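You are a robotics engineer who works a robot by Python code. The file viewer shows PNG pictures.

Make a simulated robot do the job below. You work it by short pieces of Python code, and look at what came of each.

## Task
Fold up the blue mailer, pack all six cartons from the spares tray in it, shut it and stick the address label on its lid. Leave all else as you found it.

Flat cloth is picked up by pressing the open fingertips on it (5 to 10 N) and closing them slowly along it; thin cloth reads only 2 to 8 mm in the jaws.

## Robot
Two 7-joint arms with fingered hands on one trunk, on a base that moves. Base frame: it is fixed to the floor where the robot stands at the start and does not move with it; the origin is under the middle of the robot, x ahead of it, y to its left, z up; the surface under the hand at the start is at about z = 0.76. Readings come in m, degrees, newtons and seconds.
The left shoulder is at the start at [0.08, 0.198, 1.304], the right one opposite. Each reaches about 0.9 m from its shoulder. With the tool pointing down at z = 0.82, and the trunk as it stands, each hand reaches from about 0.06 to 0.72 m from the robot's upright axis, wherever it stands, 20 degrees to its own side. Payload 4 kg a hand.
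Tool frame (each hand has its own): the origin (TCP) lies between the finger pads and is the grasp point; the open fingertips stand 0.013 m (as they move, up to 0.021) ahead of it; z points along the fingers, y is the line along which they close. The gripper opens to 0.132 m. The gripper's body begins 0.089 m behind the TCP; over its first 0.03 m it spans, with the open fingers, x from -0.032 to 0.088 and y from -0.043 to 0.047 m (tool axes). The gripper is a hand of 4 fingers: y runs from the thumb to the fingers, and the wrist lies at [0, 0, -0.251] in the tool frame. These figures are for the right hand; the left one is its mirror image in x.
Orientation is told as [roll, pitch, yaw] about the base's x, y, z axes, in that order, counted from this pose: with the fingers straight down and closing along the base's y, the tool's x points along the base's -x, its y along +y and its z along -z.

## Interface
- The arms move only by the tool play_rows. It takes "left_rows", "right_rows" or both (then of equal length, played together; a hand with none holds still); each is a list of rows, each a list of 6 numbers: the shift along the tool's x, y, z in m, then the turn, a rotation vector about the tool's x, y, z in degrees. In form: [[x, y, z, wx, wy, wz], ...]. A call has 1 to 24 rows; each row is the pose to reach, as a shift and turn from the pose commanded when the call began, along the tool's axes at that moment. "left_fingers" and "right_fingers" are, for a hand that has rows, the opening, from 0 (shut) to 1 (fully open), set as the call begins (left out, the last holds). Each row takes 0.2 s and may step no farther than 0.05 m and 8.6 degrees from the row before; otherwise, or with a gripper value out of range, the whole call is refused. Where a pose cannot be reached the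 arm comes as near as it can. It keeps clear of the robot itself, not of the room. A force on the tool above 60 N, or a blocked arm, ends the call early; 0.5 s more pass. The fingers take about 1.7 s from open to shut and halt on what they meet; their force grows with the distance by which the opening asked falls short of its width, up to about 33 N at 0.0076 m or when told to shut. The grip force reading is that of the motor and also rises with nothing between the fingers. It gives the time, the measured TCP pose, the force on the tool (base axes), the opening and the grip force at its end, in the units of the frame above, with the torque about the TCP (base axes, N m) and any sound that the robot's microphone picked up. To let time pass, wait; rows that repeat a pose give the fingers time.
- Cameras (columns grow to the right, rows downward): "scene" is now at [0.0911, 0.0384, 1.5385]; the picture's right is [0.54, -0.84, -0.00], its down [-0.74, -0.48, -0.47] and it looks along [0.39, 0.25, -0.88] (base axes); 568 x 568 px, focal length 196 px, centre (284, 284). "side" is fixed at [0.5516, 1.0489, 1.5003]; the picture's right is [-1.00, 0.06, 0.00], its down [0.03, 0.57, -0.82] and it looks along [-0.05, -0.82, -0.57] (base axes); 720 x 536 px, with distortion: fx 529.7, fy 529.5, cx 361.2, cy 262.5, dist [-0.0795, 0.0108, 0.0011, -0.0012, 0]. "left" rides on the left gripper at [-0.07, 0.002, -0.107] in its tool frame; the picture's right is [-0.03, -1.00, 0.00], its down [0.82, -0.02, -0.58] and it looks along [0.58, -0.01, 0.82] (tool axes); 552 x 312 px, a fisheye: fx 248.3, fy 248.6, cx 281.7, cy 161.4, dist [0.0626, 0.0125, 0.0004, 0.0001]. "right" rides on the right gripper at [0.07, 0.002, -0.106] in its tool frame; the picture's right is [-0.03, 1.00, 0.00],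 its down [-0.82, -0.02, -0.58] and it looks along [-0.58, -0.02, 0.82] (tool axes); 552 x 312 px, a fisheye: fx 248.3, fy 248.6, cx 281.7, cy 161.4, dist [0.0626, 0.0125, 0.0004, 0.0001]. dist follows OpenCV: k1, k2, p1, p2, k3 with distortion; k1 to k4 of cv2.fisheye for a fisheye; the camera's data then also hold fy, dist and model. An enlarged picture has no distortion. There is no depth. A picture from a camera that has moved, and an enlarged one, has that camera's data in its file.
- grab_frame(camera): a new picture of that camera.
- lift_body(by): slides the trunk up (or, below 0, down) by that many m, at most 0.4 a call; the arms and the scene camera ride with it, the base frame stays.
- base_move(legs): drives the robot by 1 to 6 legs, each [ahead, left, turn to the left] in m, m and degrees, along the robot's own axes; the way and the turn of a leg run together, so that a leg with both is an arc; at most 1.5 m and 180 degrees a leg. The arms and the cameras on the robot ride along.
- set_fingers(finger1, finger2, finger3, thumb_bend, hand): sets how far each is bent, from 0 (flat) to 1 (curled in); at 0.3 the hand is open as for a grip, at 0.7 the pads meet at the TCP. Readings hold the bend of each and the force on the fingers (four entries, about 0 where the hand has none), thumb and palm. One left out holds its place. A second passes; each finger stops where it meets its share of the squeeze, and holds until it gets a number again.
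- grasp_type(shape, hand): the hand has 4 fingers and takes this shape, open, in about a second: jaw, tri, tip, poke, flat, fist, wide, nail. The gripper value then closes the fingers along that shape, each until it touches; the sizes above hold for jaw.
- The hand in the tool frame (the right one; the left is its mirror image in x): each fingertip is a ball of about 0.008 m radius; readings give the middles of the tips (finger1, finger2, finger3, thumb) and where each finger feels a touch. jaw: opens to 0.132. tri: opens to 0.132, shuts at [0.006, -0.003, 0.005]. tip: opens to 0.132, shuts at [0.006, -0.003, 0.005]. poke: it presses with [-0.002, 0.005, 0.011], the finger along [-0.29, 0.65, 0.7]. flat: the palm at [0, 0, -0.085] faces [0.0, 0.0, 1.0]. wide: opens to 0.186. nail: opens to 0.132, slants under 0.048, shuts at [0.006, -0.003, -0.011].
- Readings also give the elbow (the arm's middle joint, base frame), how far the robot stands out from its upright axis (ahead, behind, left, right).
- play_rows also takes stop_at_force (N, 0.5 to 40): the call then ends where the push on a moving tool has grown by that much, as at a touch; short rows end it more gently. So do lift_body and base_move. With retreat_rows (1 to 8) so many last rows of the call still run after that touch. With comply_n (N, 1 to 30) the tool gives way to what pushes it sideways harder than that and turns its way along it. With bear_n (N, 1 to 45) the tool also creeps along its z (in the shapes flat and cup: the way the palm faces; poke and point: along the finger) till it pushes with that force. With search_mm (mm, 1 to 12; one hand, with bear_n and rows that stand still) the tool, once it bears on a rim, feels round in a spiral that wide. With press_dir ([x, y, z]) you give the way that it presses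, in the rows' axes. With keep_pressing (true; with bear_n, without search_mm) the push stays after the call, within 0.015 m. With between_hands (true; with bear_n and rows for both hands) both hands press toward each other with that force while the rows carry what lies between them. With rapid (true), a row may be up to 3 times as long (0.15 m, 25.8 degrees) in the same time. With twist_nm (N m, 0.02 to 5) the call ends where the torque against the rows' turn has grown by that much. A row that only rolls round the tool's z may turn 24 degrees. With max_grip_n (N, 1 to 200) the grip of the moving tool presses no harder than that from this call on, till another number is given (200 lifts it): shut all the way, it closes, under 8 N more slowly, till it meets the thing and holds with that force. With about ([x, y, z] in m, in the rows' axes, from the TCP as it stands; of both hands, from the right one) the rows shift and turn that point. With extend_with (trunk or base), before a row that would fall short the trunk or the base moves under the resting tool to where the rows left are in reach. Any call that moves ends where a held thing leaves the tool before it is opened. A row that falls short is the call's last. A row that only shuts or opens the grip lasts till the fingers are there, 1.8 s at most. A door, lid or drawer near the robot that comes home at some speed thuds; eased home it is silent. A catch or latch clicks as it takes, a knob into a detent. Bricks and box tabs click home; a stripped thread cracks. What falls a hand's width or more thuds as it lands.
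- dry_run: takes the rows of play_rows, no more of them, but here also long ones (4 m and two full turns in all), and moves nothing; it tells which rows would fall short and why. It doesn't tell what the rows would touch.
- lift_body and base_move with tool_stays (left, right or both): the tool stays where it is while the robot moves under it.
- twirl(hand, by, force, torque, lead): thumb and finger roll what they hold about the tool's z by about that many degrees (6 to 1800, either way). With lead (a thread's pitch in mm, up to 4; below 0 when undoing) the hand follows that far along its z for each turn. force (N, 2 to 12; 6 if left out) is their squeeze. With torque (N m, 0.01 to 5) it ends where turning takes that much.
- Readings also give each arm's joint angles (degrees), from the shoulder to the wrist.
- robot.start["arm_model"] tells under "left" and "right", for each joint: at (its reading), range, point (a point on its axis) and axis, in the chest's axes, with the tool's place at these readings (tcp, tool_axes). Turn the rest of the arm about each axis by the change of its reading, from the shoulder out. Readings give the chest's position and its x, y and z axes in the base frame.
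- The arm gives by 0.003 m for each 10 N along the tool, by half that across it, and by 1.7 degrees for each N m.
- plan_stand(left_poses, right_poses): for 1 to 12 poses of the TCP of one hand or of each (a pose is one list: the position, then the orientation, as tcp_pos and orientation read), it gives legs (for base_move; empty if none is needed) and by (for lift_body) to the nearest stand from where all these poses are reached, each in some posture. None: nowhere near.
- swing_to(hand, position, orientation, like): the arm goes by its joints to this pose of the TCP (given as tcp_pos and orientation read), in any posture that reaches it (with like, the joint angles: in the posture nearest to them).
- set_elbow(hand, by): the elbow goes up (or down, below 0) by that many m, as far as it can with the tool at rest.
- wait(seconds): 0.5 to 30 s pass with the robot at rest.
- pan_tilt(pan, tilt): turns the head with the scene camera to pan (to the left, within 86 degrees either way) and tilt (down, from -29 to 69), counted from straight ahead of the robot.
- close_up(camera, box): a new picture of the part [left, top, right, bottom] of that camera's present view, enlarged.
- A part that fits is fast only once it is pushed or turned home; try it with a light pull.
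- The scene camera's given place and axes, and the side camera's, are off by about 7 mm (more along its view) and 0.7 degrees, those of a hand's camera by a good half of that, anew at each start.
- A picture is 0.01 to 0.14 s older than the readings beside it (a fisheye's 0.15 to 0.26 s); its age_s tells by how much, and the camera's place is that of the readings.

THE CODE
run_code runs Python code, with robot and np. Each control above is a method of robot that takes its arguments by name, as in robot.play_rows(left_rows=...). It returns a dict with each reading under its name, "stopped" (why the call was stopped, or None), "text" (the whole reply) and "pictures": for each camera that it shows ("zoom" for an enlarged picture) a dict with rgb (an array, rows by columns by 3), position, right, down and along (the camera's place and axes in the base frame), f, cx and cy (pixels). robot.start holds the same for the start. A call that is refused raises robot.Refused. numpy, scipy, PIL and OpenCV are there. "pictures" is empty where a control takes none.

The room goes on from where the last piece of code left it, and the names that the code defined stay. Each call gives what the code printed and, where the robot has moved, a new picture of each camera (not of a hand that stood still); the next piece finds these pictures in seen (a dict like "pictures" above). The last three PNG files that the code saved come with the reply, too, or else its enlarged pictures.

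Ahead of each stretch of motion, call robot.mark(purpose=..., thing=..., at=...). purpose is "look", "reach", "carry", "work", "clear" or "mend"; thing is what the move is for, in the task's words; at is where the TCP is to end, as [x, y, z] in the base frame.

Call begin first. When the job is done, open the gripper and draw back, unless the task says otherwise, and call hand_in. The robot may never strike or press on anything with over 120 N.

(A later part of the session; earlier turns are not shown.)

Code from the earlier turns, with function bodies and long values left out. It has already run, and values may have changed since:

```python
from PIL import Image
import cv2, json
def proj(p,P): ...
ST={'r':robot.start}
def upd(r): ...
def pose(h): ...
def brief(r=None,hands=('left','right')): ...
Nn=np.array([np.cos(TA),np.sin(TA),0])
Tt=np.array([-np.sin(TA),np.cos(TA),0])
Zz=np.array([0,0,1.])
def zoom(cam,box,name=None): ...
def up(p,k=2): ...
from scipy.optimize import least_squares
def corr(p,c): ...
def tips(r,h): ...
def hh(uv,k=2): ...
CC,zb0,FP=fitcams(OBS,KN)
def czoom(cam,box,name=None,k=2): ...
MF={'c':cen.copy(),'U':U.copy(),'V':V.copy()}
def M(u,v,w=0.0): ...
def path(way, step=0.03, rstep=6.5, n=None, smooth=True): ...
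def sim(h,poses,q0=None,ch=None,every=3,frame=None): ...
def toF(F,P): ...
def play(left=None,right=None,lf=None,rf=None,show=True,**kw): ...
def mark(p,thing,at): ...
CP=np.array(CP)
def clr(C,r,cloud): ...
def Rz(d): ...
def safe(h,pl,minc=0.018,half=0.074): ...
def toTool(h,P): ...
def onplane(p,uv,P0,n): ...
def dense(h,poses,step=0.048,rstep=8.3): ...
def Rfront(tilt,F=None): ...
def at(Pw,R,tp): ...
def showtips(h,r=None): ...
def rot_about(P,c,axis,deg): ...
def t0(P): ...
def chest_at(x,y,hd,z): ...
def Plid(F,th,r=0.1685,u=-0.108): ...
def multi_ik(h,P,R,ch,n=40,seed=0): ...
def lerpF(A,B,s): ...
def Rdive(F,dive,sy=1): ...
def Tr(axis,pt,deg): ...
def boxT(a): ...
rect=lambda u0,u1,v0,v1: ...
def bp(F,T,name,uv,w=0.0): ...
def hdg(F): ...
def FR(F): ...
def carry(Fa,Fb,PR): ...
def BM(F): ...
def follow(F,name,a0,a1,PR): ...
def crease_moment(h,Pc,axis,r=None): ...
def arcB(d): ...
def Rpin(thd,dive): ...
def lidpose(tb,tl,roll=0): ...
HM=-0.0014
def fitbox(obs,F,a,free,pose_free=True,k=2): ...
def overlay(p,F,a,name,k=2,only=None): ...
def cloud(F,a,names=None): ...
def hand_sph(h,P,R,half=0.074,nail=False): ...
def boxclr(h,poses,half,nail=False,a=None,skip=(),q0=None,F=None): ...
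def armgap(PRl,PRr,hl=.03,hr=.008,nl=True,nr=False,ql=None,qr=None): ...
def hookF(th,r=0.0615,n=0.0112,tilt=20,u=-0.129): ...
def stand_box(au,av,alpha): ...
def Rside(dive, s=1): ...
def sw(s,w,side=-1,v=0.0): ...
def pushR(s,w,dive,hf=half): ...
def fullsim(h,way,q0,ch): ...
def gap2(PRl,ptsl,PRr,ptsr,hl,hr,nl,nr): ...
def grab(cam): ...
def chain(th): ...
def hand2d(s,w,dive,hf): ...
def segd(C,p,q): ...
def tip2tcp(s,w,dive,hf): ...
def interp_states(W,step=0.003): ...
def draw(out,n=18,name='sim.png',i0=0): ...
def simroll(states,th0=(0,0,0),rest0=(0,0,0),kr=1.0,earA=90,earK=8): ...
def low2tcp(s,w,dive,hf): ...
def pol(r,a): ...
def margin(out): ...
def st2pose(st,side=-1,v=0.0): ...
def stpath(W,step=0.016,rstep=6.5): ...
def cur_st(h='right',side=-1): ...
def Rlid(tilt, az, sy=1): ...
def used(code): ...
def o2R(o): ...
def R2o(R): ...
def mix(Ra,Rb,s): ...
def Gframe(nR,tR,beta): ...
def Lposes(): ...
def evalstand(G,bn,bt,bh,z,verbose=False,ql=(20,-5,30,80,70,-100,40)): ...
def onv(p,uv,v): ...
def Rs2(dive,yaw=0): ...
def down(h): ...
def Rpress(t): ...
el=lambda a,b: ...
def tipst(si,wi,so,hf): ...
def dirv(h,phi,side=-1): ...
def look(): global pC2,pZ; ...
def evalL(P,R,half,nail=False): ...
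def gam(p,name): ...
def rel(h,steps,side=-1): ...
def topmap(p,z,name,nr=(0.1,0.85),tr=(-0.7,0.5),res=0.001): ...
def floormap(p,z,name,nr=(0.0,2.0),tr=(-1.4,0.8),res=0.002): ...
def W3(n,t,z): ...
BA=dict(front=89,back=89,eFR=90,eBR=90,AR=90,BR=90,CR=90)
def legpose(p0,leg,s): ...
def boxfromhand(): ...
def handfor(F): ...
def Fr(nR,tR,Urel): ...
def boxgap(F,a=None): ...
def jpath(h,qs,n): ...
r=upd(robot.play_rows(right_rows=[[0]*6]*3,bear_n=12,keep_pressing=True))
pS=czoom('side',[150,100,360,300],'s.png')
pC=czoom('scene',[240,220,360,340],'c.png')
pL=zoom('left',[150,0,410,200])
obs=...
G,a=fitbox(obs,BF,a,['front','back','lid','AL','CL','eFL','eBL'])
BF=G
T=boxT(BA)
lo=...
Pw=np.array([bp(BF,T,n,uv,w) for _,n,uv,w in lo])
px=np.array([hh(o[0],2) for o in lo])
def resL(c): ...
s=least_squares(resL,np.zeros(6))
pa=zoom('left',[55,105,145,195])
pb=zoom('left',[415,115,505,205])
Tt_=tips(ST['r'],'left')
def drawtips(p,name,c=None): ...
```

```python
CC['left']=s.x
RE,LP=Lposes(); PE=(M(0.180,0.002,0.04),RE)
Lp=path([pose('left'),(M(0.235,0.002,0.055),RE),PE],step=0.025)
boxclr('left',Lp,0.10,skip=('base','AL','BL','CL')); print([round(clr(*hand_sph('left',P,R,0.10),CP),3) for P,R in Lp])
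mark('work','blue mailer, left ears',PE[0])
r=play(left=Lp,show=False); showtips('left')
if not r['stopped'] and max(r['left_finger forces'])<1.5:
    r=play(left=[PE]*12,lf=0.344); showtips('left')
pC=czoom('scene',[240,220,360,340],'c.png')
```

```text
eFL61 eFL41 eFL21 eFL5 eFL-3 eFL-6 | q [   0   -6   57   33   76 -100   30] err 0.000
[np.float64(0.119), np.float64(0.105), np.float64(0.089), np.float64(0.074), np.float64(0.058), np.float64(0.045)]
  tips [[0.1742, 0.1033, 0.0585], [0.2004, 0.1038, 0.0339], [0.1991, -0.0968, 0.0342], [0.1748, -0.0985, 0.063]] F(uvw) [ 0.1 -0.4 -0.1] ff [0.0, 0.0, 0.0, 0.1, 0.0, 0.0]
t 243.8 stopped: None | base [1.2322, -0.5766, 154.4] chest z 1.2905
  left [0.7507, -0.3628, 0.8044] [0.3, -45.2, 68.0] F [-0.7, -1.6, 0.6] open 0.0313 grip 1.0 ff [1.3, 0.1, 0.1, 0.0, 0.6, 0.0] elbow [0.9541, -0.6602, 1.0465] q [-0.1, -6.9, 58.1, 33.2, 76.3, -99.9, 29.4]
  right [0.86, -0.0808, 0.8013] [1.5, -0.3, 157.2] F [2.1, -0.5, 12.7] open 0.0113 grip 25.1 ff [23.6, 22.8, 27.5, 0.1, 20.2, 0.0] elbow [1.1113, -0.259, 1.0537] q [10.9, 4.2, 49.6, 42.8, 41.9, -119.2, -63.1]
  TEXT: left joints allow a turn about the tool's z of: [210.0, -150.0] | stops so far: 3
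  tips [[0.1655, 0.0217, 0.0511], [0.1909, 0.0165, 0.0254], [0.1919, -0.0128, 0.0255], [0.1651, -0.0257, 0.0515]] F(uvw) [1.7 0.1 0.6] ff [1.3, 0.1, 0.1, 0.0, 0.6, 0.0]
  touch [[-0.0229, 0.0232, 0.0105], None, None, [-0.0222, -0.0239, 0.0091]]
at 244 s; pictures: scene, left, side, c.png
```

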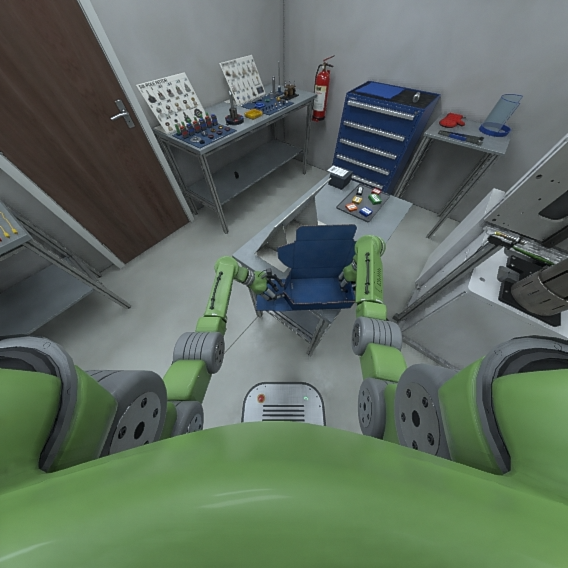

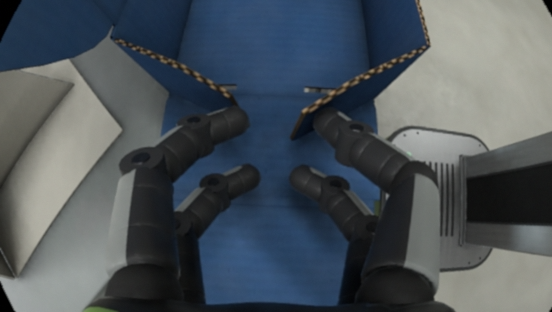

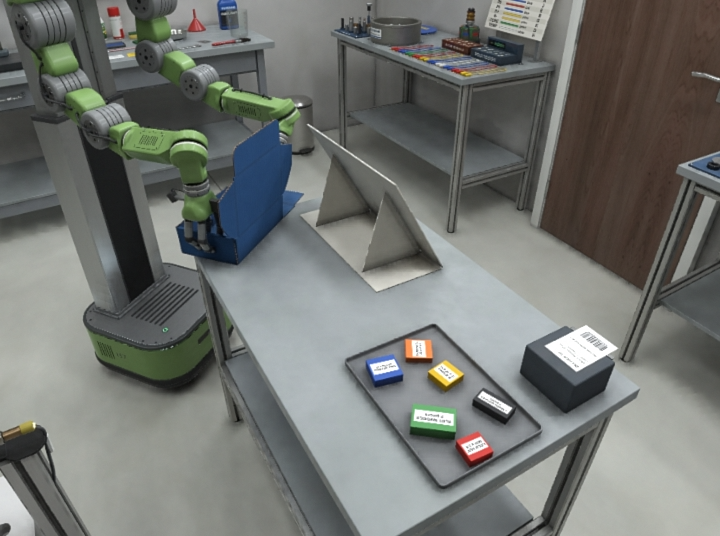

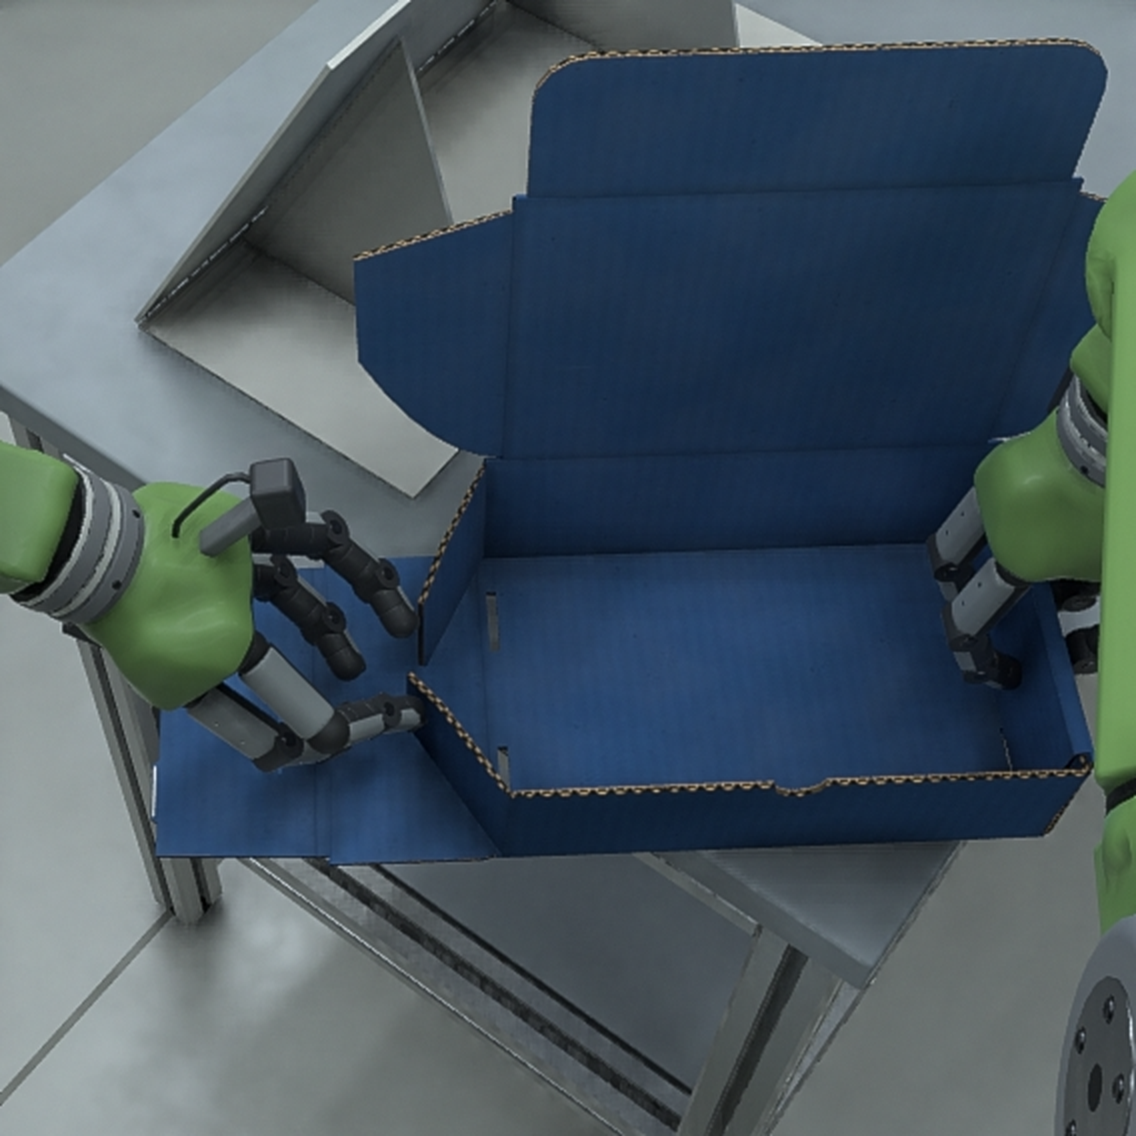

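```python
Lp=[(M(0.181,0.006,0.04),RE),(M(0.181,0.009,0.04),RE),(M(0.180,0.009,0.04),RE)]
mark('work','blue mailer, left ears',M(0.114,0.008,0.041))
r=play(left=Lp,lf=0.36,show=False); showtips('left')
if r['left_opening']>0.05:
    Lp=path([pose('left'),(M(0.114,0.008,0.041),RE)],step=0.012)
    r=play(left=Lp); showtips('left')
pC=czoom('scene',[240,220,360,340],'c.png')
```

```text
tips [[0.1618, 0.0541, 0.0482], [0.1862, 0.0492, 0.0229], [0.1855, -0.0319, 0.0226], [0.1606, -0.0351, 0.0497]] F(uvw) [1.3 0.6 0.1] ff [0.3, 0.0, 0.0, 0.0, 0.6, 0.0]
  touch [[-0.023, 0.0472, 0.0142], None, None, [-0.0233, -0.0411, 0.0088]]
t 246.6 stopped: None | base [1.2321, -0.5766, 154.4] chest z 1.2905
  left [0.7687, -0.2985, 0.8045] [-0.1, -45.0, 68.6] F [-0.7, -1.4, 0.0] open 0.0622 grip 1.0 ff [1.1, 0.1, 0.0, 0.0, 1.1, 0.0] elbow [0.9526, -0.63, 1.0499] q [-8.5, -2.0, 54.6, 31.3, 72.3, -91.6, 32.0]
  right [0.8599, -0.0808, 0.8013] [1.5, -0.3, 157.2] F [0.7, 1.0, 12.9] open 0.0113 grip 25.1 ff [23.1, 23.2, 27.1, 0.0, 20.6, 0.1] elbow [1.1113, -0.259, 1.0537] q [10.9, 4.2, 49.7, 42.8, 41.9, -119.2, -63.1]
  TEXT: left joints allow a turn about the tool's z of: [210.0, -150.0] | stops so far: 3
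  tips [[0.0985, 0.0462, 0.0499], [0.1245, 0.047, 0.0244], [0.1237, -0.0311, 0.025], [0.0981, -0.0307, 0.0506]] F(uvw) [1.6 0.1 0. ] ff [1.1, 0.1, 0.0, 0.0, 1.1, 0.0]
  touch [[-0.023, 0.0454, 0.0079], None, None, [-0.0229, -0.0427, 0.0139]]
at 247 s; pictures: scene, left, side, c.png
```

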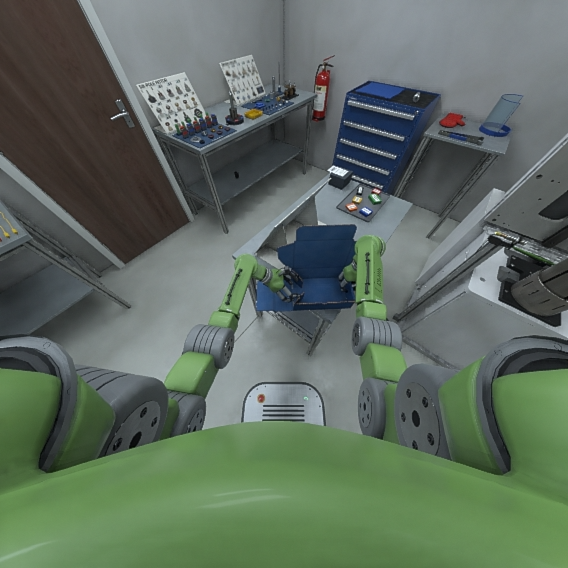

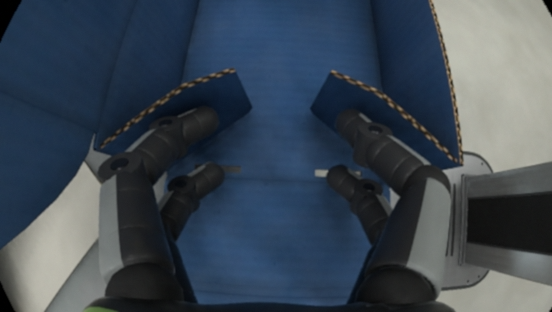

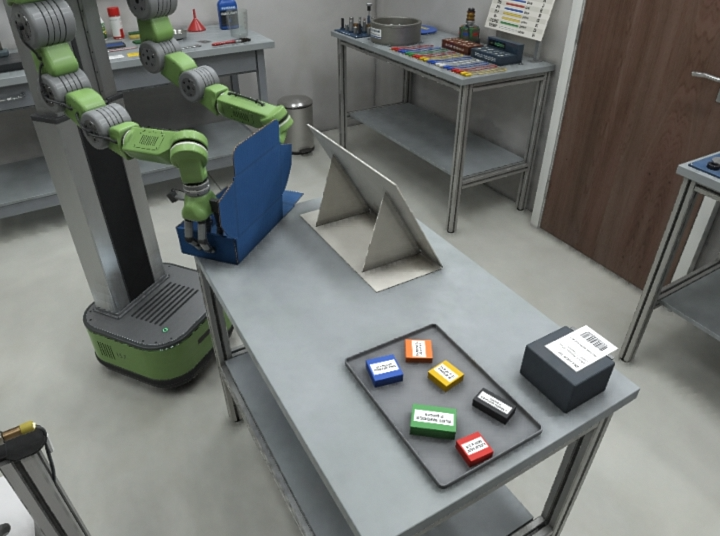

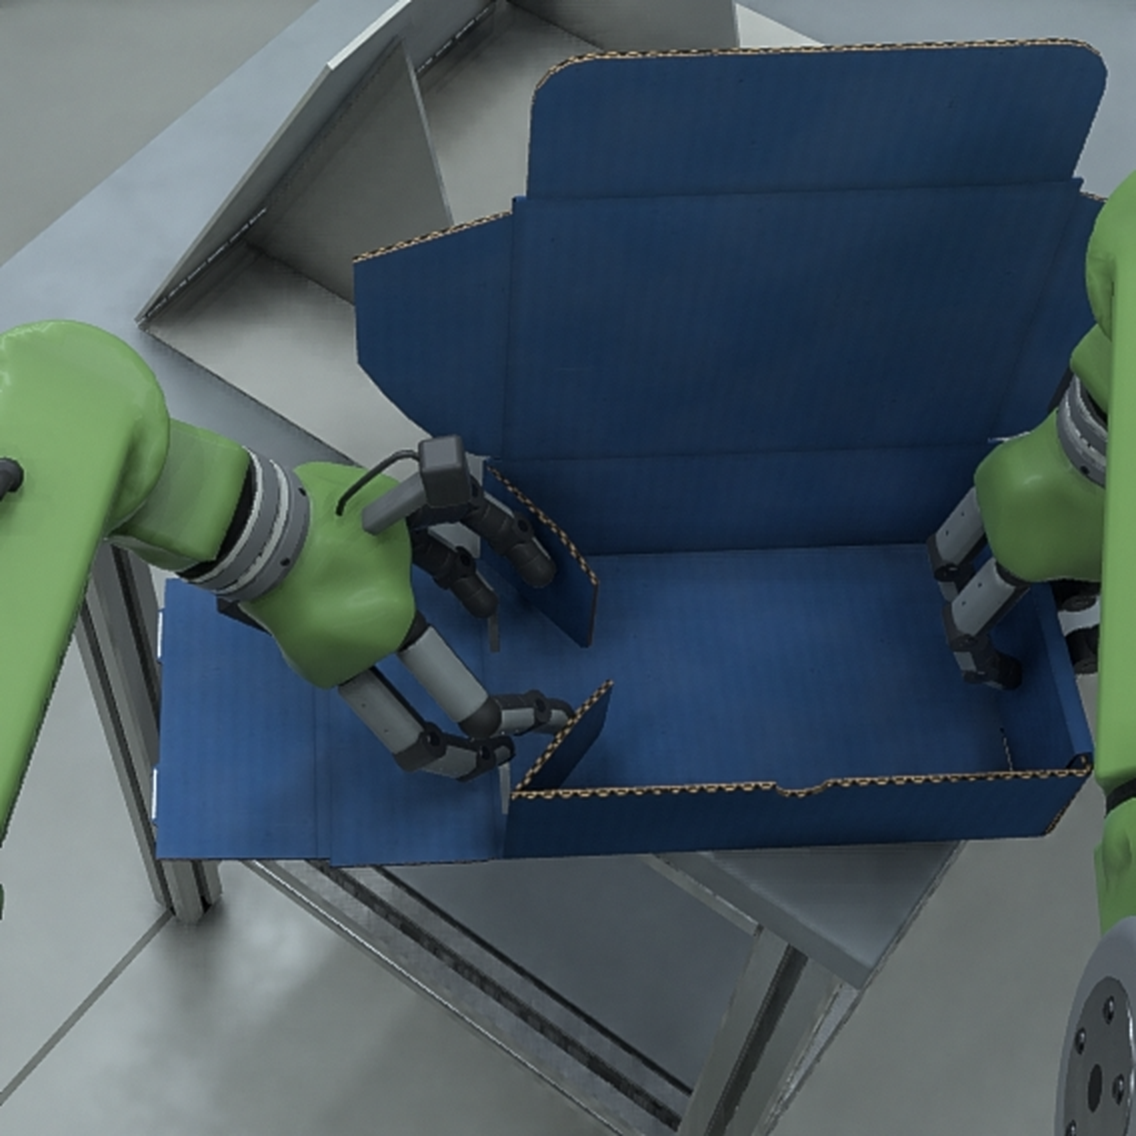

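```python
obs=[(pC,(157,857),'CL',(0.2806,-0.0757)),(pC,(332,865),'AL',(0.201,-0.083)),(pC,(356,260),'dL',(0.181,0.287)),(pC,(514,198),'lid',(0.115,0.317)),(pC,(1083,179),'lid',(-0.115,0.317)),(pC,(1045,834),'base',(-0.125,-0.0815)),(pC,(1088,771),'front',(-0.123,-0.157)),
(pC,(512,796),'front',(0.123,-0.157)),(pC,(505,860),'base',(0.125,-0.083)),(pC,(491,592),'base',(0.1192,0.0586),0),(pC,(495,651),'base',(0.1192,0.0276),0),(pC,(612,683),'eFL',(0.2,-0.139)),(pC,(598,580),'eBL',(0.2,0.139))]
a=dict(BA); a.update(eFL=125,eBL=125)
G,a=fitbox(obs,BF,a,['front','back','lid','AL','eFL','eBL']); print(toF(BF,G['c']),hdg(G)-hdg(BF)); BF=G; MF.update(BF); BA.update(a); BA.update(eFL=84,eBL=84); showtips('right')
def tablegap(C,r_):
    X=np.stack([C@Nn,C@Tt,C@Zz],-1); lo=np.array([0.16,-0.622,0.66]); hi=np.array([0.76,0.375,0.7607]); return (np.linalg.norm(X-np.clip(X,lo,hi),axis=1)-r_).min()
hf=0.031
UT=[(-0.180,0.005,40),(-0.172,-0.028,38),(-0.137,-0.040,36),(-0.129,0.018,36),(-0.091,0.064,36),(-0.050,0.086,35),(-0.025,0.091,34),(-0.008,0.091,34)]
WL=[tip2tcp(*u,hf) for u in UT]
RE,_=Lposes(); Ra=Rside(42,-1)
way=[pose('left'),(M(0.165,0,0.047),RE),(M(0.24,0,0.060),mix(RE,Ra,0.5)),(M(0.31,0,0.034),Ra),st2pose(WL[0],side=1)]
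Lp1=path(way,step=0.03,rstep=7.5); Lp2=[st2pose(s_,side=1) for s_ in stpath(WL,0.018)]
print(len(Lp1),len(Lp2))
boxclr('left',Lp1+Lp2[:4],[0.04]*6+[0.031]*(len(Lp1)-2),skip=('eFL','eBL'))
print([round(tablegap(*hand_sph('left',P,R,hf)),3) for P,R in Lp1+Lp2]); print(min(clr(*hand_sph('left',P,R,hf),CP) for P,R in Lp1+Lp2)); o=sim('left',Lp1+Lp2,every=6)
```

```text
centre(M0) [-0.222   0.0258] hdg -112.8 {'front': np.float64(85.3), 'back': np.float64(84.1), 'lid': np.float64(2.4), 'AL': np.float64(2.3), 'eFL': np.float64(129.5), 'eBL': np.float64(127.4)} res mm [0.2 0.5 1.4 0.4 0.  1.1 1.8 0.2 2.3 2.2 0.7 1.9 0. ]
[-0.00105845  0.00490665  0.        ] -1.3595472968568458
  tips [[-0.1127, -0.017, 0.0351], [-0.1126, 0.0183, 0.0345], [-0.1315, 0.019, 0.034], [-0.1313, -0.0181, 0.0341]] F(uvw) [-1.2 -0.3 12.9] ff [23.1, 23.2, 27.1, 0.0, 20.6, 0.1]
  touch [[0.0184, 0.0031, 0.003], [-0.0184, 0.0035, 0.0038], [-0.0179, -0.0067, 0.0034], [0.0195, -0.0077, 0.0041]]
16 16
AL20 AL21 AL20 CL19 CL19 CL18 CL22 CL21 CL20 CL17 CL18 CL23 CL28 CL37 CL30 CL16 CL19 CL21 CL12 CL0 | q [  16   30    7   24   83 -100  -91] err 0.000
[np.float64(0.023), np.float64(0.028), np.float64(0.036), np.float64(0.043), np.float64(0.05), np.float64(0.057), np.float64(0.063), np.float64(0.069), np.float64(0.075), np.float64(0.08), np.float64(0.084), np.float64(0.088), np.float64(0.092), np.float64(0.096), np.float64(0.094), np.float64(0.093), np.float64(0.091), np.float64(0.087), np.float64(0.076), np.float64(0.065), np.float64(0.063), np.float64(0.062), np.float64(0.061), np.float64(0.063), np.float64(0.065), np.float64(0.066), np.float64(0.06), np.float64(0.054), np.float64(0.049), np.float64(0.045), np.float64(0.04), np.float64(0.036)]
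0.09639223286332059
0 q [ -4  -3  56  31  75 -97  31] err 0.000 tcp [0.148 0.    0.045] wrist [ 0.326 -0.002  0.222] elbow [ 0.362 -0.299  0.288]
6 q [   7   -4   53   38   82 -111   -6] err 0.000 tcp [ 0.23 -0.    0.06] wrist [ 0.411 -0.003  0.233] elbow [ 0.39  -0.306  0.279]
12 q [  16    3   42   41   87 -120  -52] err 0.000 tcp [0.297 0.    0.043] wrist [ 0.484 -0.001  0.212] elbow [ 0.415 -0.295  0.267]
18 q [  18   29    9   25   83 -102  -90] err 0.000 tcp [ 0.303  0.    -0.058] wrist [ 0.504 -0.     0.093] elbow [ 0.437 -0.243  0.268]
24 q [  14    8   32   39   90 -113  -68] err 0.000 tcp [ 0.264 -0.     0.018] wrist [ 0.467 -0.     0.166] elbow [ 0.411 -0.288  0.257]
30 q [   3    2   40   46   90 -108  -58] err 0.000 tcp [0.172 0.    0.068] wrist [0.381 0.    0.209] elbow [ 0.38  -0.303  0.257]
31 q [   1    2   39   46   89 -105  -58] err 0.000 tcp [0.154 0.    0.068] wrist [0.363 0.    0.209] elbow [ 0.375 -0.303  0.257]
at 247 s; pictures: none, as the robot has not moved
```

```python
mark('reach','blue mailer, left side panel',st2pose(WL[2],side=1)[0])
r=play(left=Lp1[:2],lf=0.39,show=False); print(r['stopped']); showtips('left')
r=play(left=dense('left',Lp1[2:]+Lp2[:4]),lf=0.25,show=False); print(r['stopped'],r['left_opening']); showtips('left')
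pC=czoom('scene',[240,220,360,340],'c.png')
```

```text
None
  tips [[0.1546, 0.0408, 0.0593], [0.1801, 0.0418, 0.0329], [0.1819, -0.0459, 0.0309], [0.1573, -0.0469, 0.0566]] F(uvw) [-0.   0.2 -0.2] ff [0.1, 0.0, 0.1, 0.0, 0.0, 0.0]
None 0.0463
  tips [[0.2607, -0.0152, -0.0413], [0.2598, 0.0208, -0.0414], [0.2965, 0.0213, -0.0918], [0.2965, -0.0153, -0.0916]] F(uvw) [ 0.8 -1.2  0.4] ff [0.0, 0.7, 0.1, 0.1, 0.1, 0.1]
  touch [None, [0.0184, 0.0618, -0.0427], None, None]
at 252 s; pictures: scene, left, side, c.png
```

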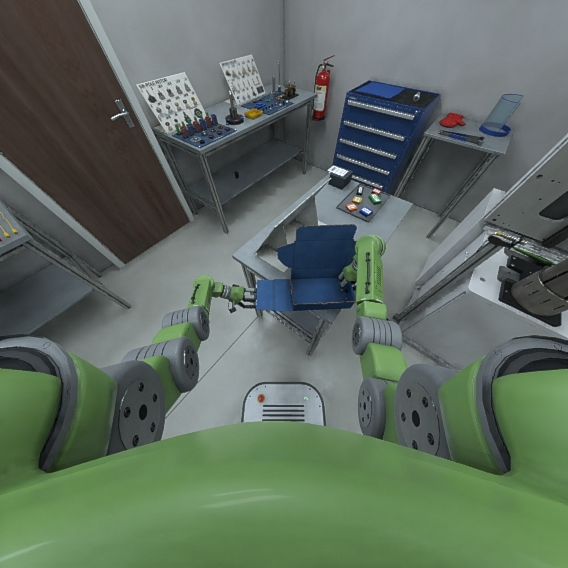

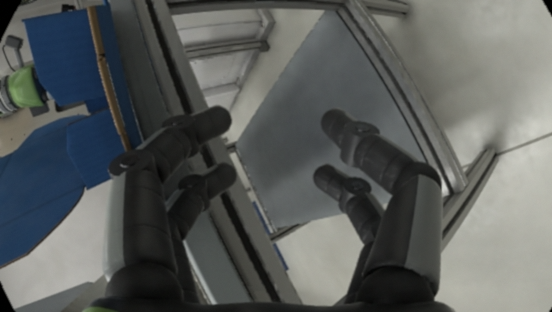

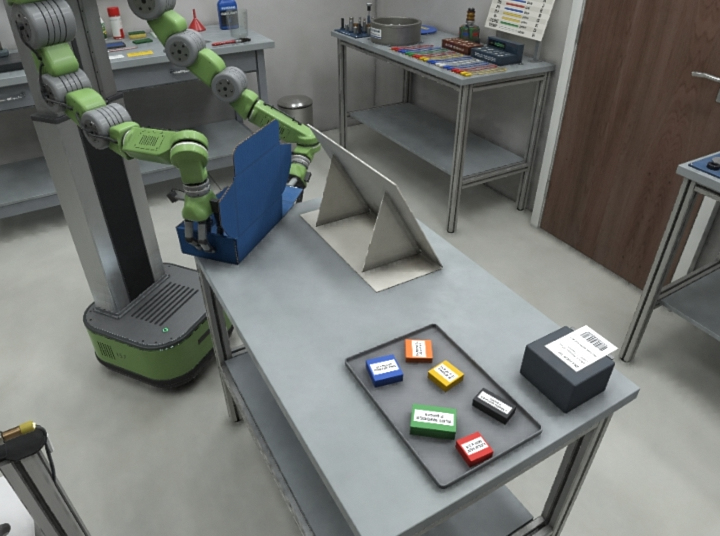

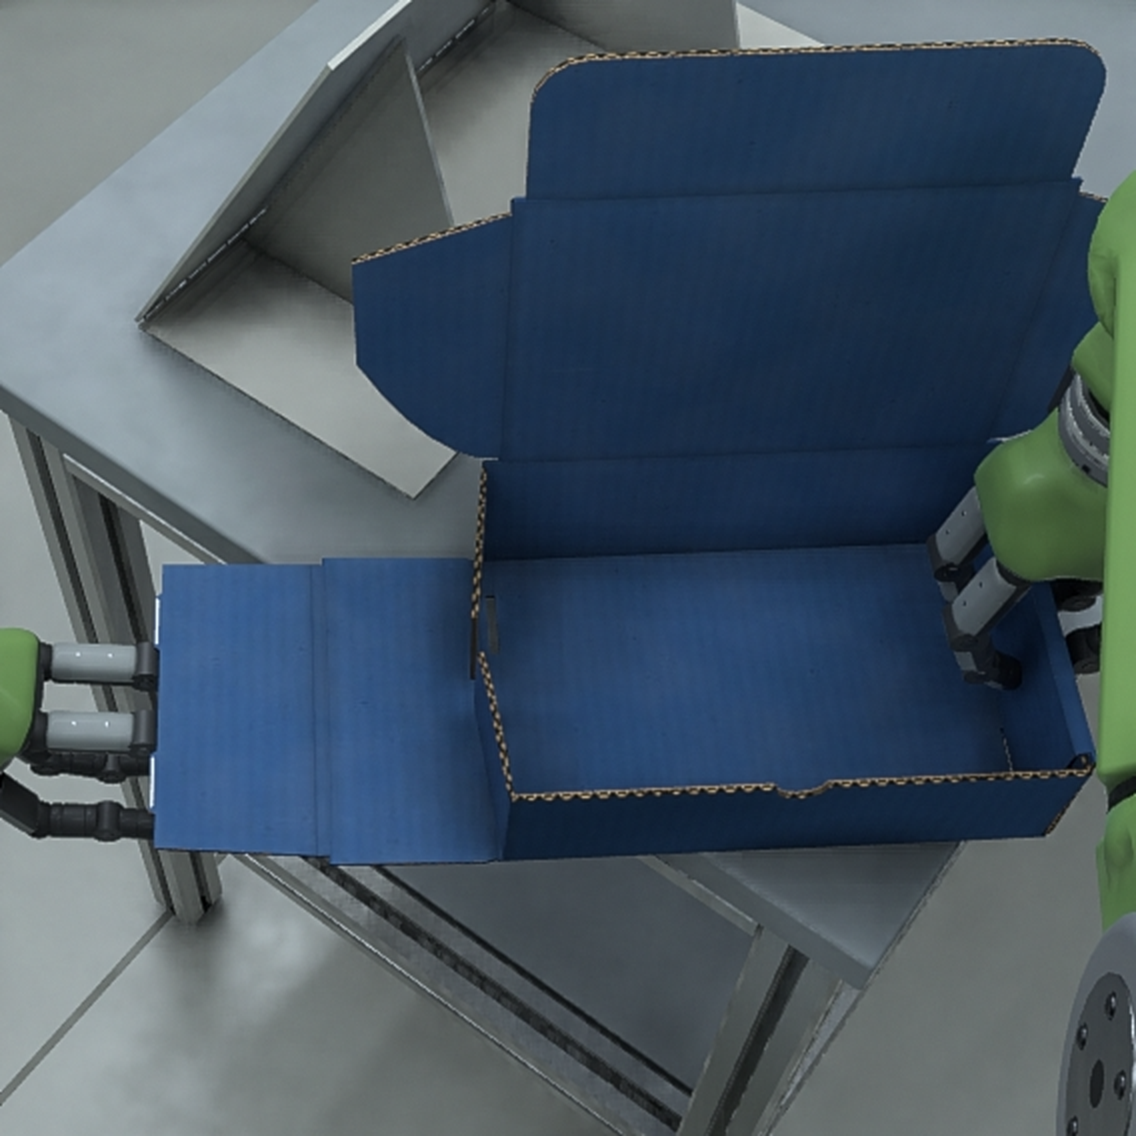

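```python
mark('work','blue mailer, left side wall',Lp2[-1][0])
r=play(left=Lp2[4:]); showtips('left'); showtips('right')
pC=czoom('scene',[255,250,325,320],'c.png'); pZ=czoom('left',[200,130,340,270],'z.png')
```

```text
t 254.4 stopped: None | base [1.2321, -0.5767, 154.4] chest z 1.2905
  left [0.7523, -0.3364, 0.8321] [55.7, -0.2, -22.5] F [-0.6, -0.6, 0.3] open 0.0467 grip 0.0 ff [0.4, 0.8, 0.0, 0.0, 0.0, 0.1] elbow [0.9493, -0.658, 1.0208] q [0.6, 0.8, 40.6, 46.5, 88.8, -105.3, -56.9]
  right [0.8607, -0.0806, 0.8014] [1.6, -0.2, 157.7] F [-0.3, 0.5, 11.1] open 0.0112 grip 25.2 ff [22.7, 24.2, 26.1, 0.0, 21.5, 0.0] elbow [1.114, -0.2596, 1.0527] q [11.0, 4.3, 49.6, 42.6, 42.2, -119.4, -63.5]
  TEXT: left joints allow a turn about the tool's z of: [120.0, -240.0] | stops so far: 3
  tips [[0.1361, -0.0169, 0.0916], [0.1354, 0.0191, 0.0914], [0.1706, 0.0191, 0.0399], [0.1704, -0.0175, 0.0402]] F(uvw) [0.8 0.3 0.3] ff [0.4, 0.8, 0.0, 0.0, 0.0, 0.1]
  touch [[-0.0141, 0.0306, 0.0147], [0.0234, 0.0306, 0.0137], None, None]
  tips [[-0.1134, -0.0178, 0.0352], [-0.1129, 0.0175, 0.0346], [-0.1318, 0.0184, 0.034], [-0.1327, -0.0182, 0.0336]] F(uvw) [-0.3  0.5 11.1] ff [22.7, 24.2, 26.1, 0.0, 21.5, 0.0]
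  touch [[0.0177, 0.0028, 0.0026], [-0.0183, 0.003, 0.0031], [-0.0179, -0.0071, 0.0043], [0.0193, -0.0069, 0.0031]]
at 254 s; pictures: scene, left, side, c.png, z.png
```

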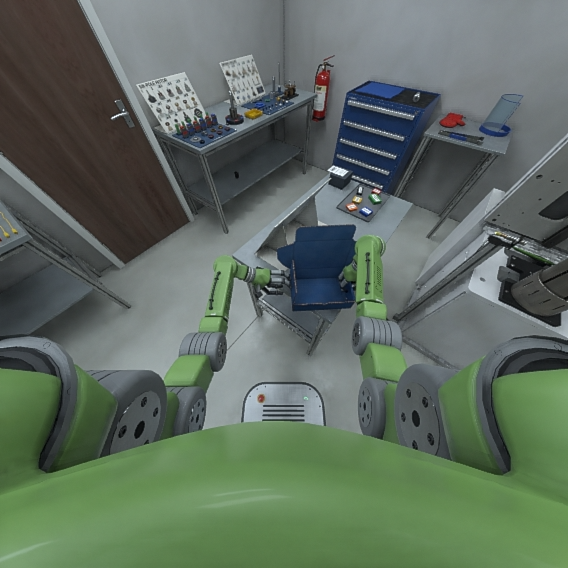

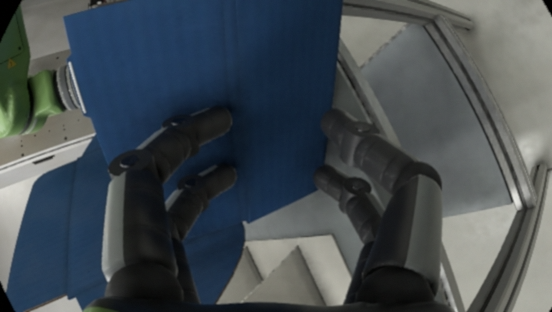

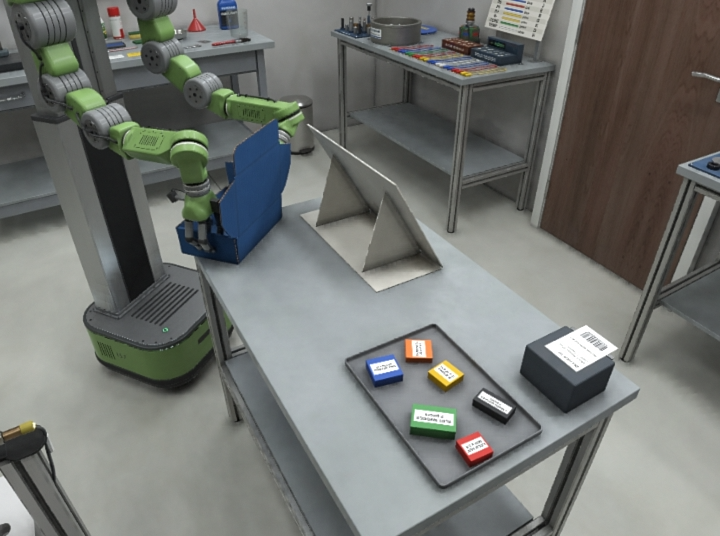

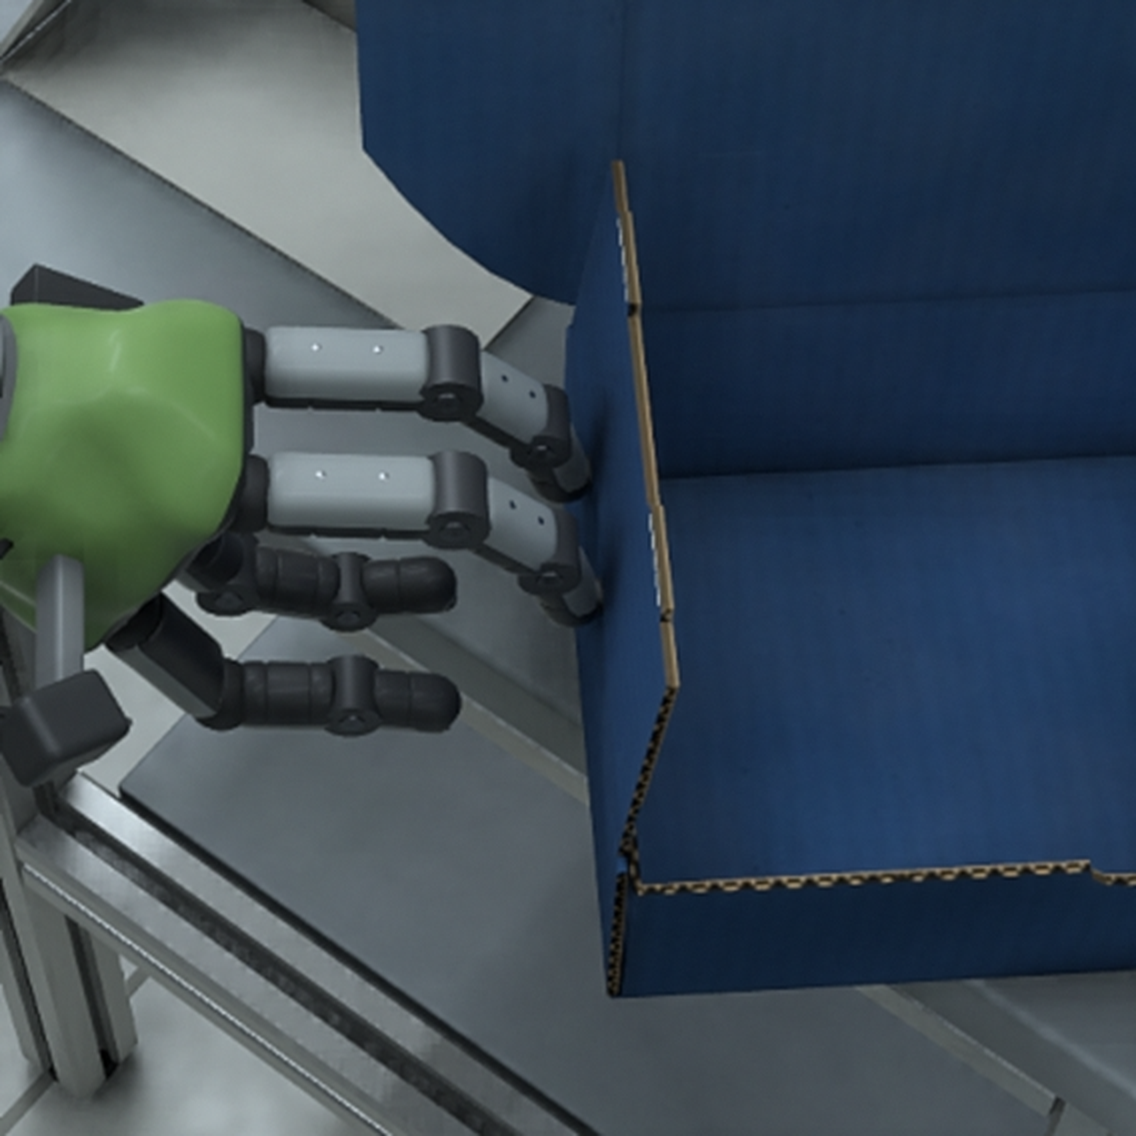

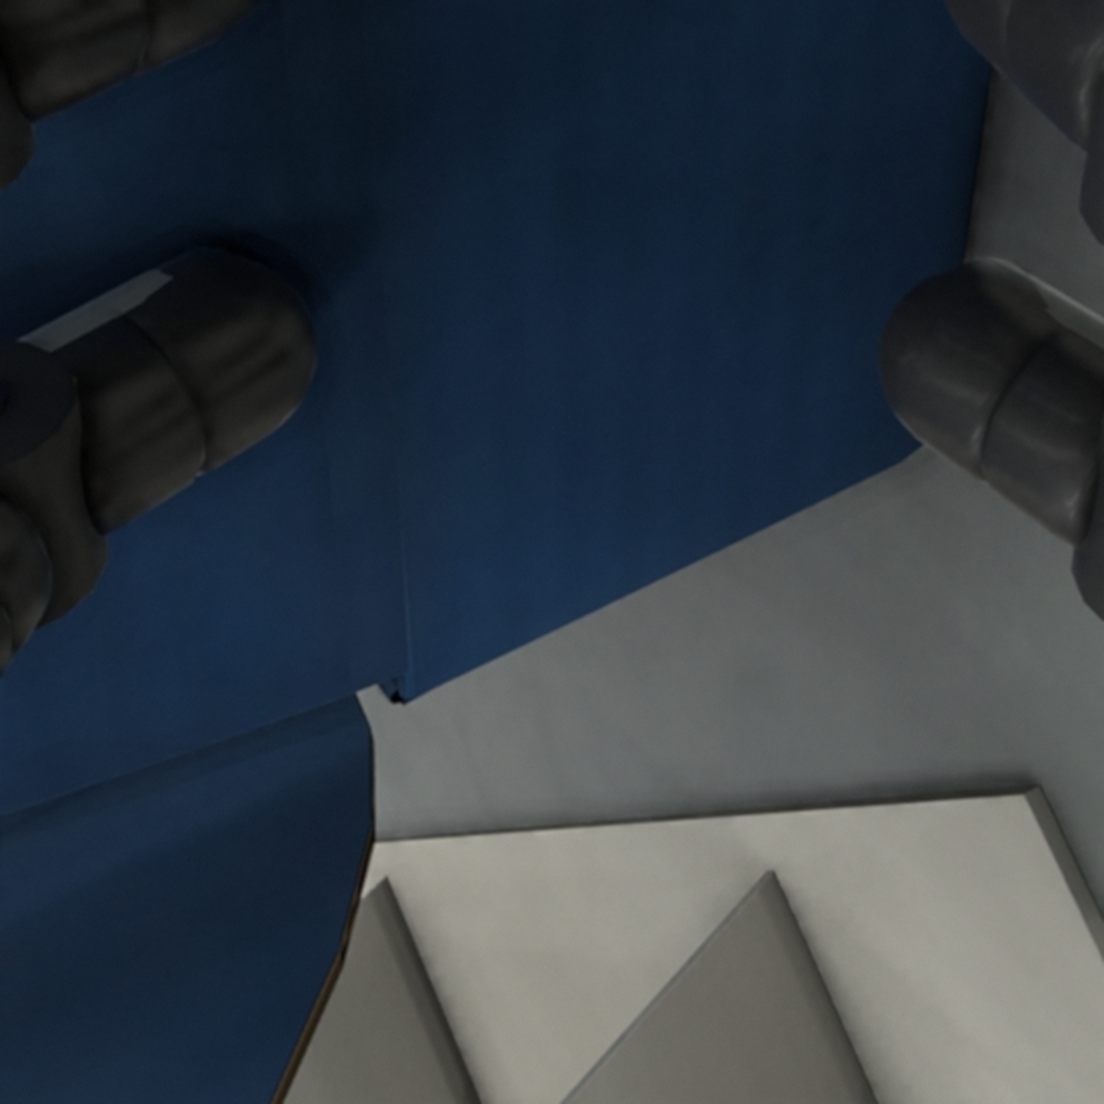

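```python
UT2=[(-0.008,0.091,34),(0.000,0.0895,34),(0.007,0.087,35),(0.013,0.082,37),(0.018,0.076,40)]
Lp3=[st2pose(s_,side=1) for s_ in stpath([tip2tcp(*u,hf) for u in UT2],0.005)]
mark('work','blue mailer, left inner panel',Lp3[-1][0])
r=play(left=Lp3); showtips('left'); showtips('right')
pC=czoom('scene',[280,285,310,315],'c.png'); pZ=czoom('left',[200,130,340,270],'z.png')
```

```text
t 256.2 stopped: None | base [1.2322, -0.5766, 154.4] chest z 1.29
  left [0.7643, -0.3131, 0.8223] [50.4, 0.3, -23.3] F [-0.4, -0.9, 5.4] open 0.0481 grip 0.1 ff [4.3, 1.3, 0.0, 0.0, 0.0, 0.1] elbow [0.9519, -0.6442, 1.0222] q [-4.5, 1.4, 40.5, 47.3, 81.5, -101.1, -55.2]
  right [0.8603, -0.0806, 0.8019] [1.5, -0.1, 157.6] F [1.2, 1.1, 10.9] open 0.0109 grip 25.7 ff [22.1, 24.2, 26.5, 0.0, 21.7, 0.0] elbow [1.1125, -0.2598, 1.0562] q [11.0, 4.6, 49.4, 42.5, 42.1, -119.3, -63.6]
  TEXT: left joints allow a turn about the tool's z of: [120.0, -240.0] | stops so far: 3
  tips [[0.1061, -0.0197, 0.0815], [0.104, 0.0165, 0.0822], [0.1468, 0.0175, 0.0316], [0.1471, -0.0191, 0.0316]] F(uvw) [1.  0.  5.4] ff [4.3, 1.3, 0.0, 0.0, 0.0, 0.1]
  touch [[-0.0173, 0.0284, 0.0088], [0.0186, 0.0303, 0.0095], None, None]
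  tips [[-0.1132, -0.0174, 0.0358], [-0.1128, 0.0179, 0.035], [-0.1317, 0.0187, 0.0345], [-0.1325, -0.0178, 0.0342]] F(uvw) [-1.5 -0.7 10.9] ff [22.1, 24.2, 26.5, 0.0, 21.7, 0.0]
  touch [[0.0184, 0.0026, 0.0032], [-0.018, 0.0034, 0.0027], [-0.0185, -0.007, 0.0038], [0.0194, -0.0068, 0.0035]]
at 257 s; pictures: scene, left, side, c.png, z.png
```

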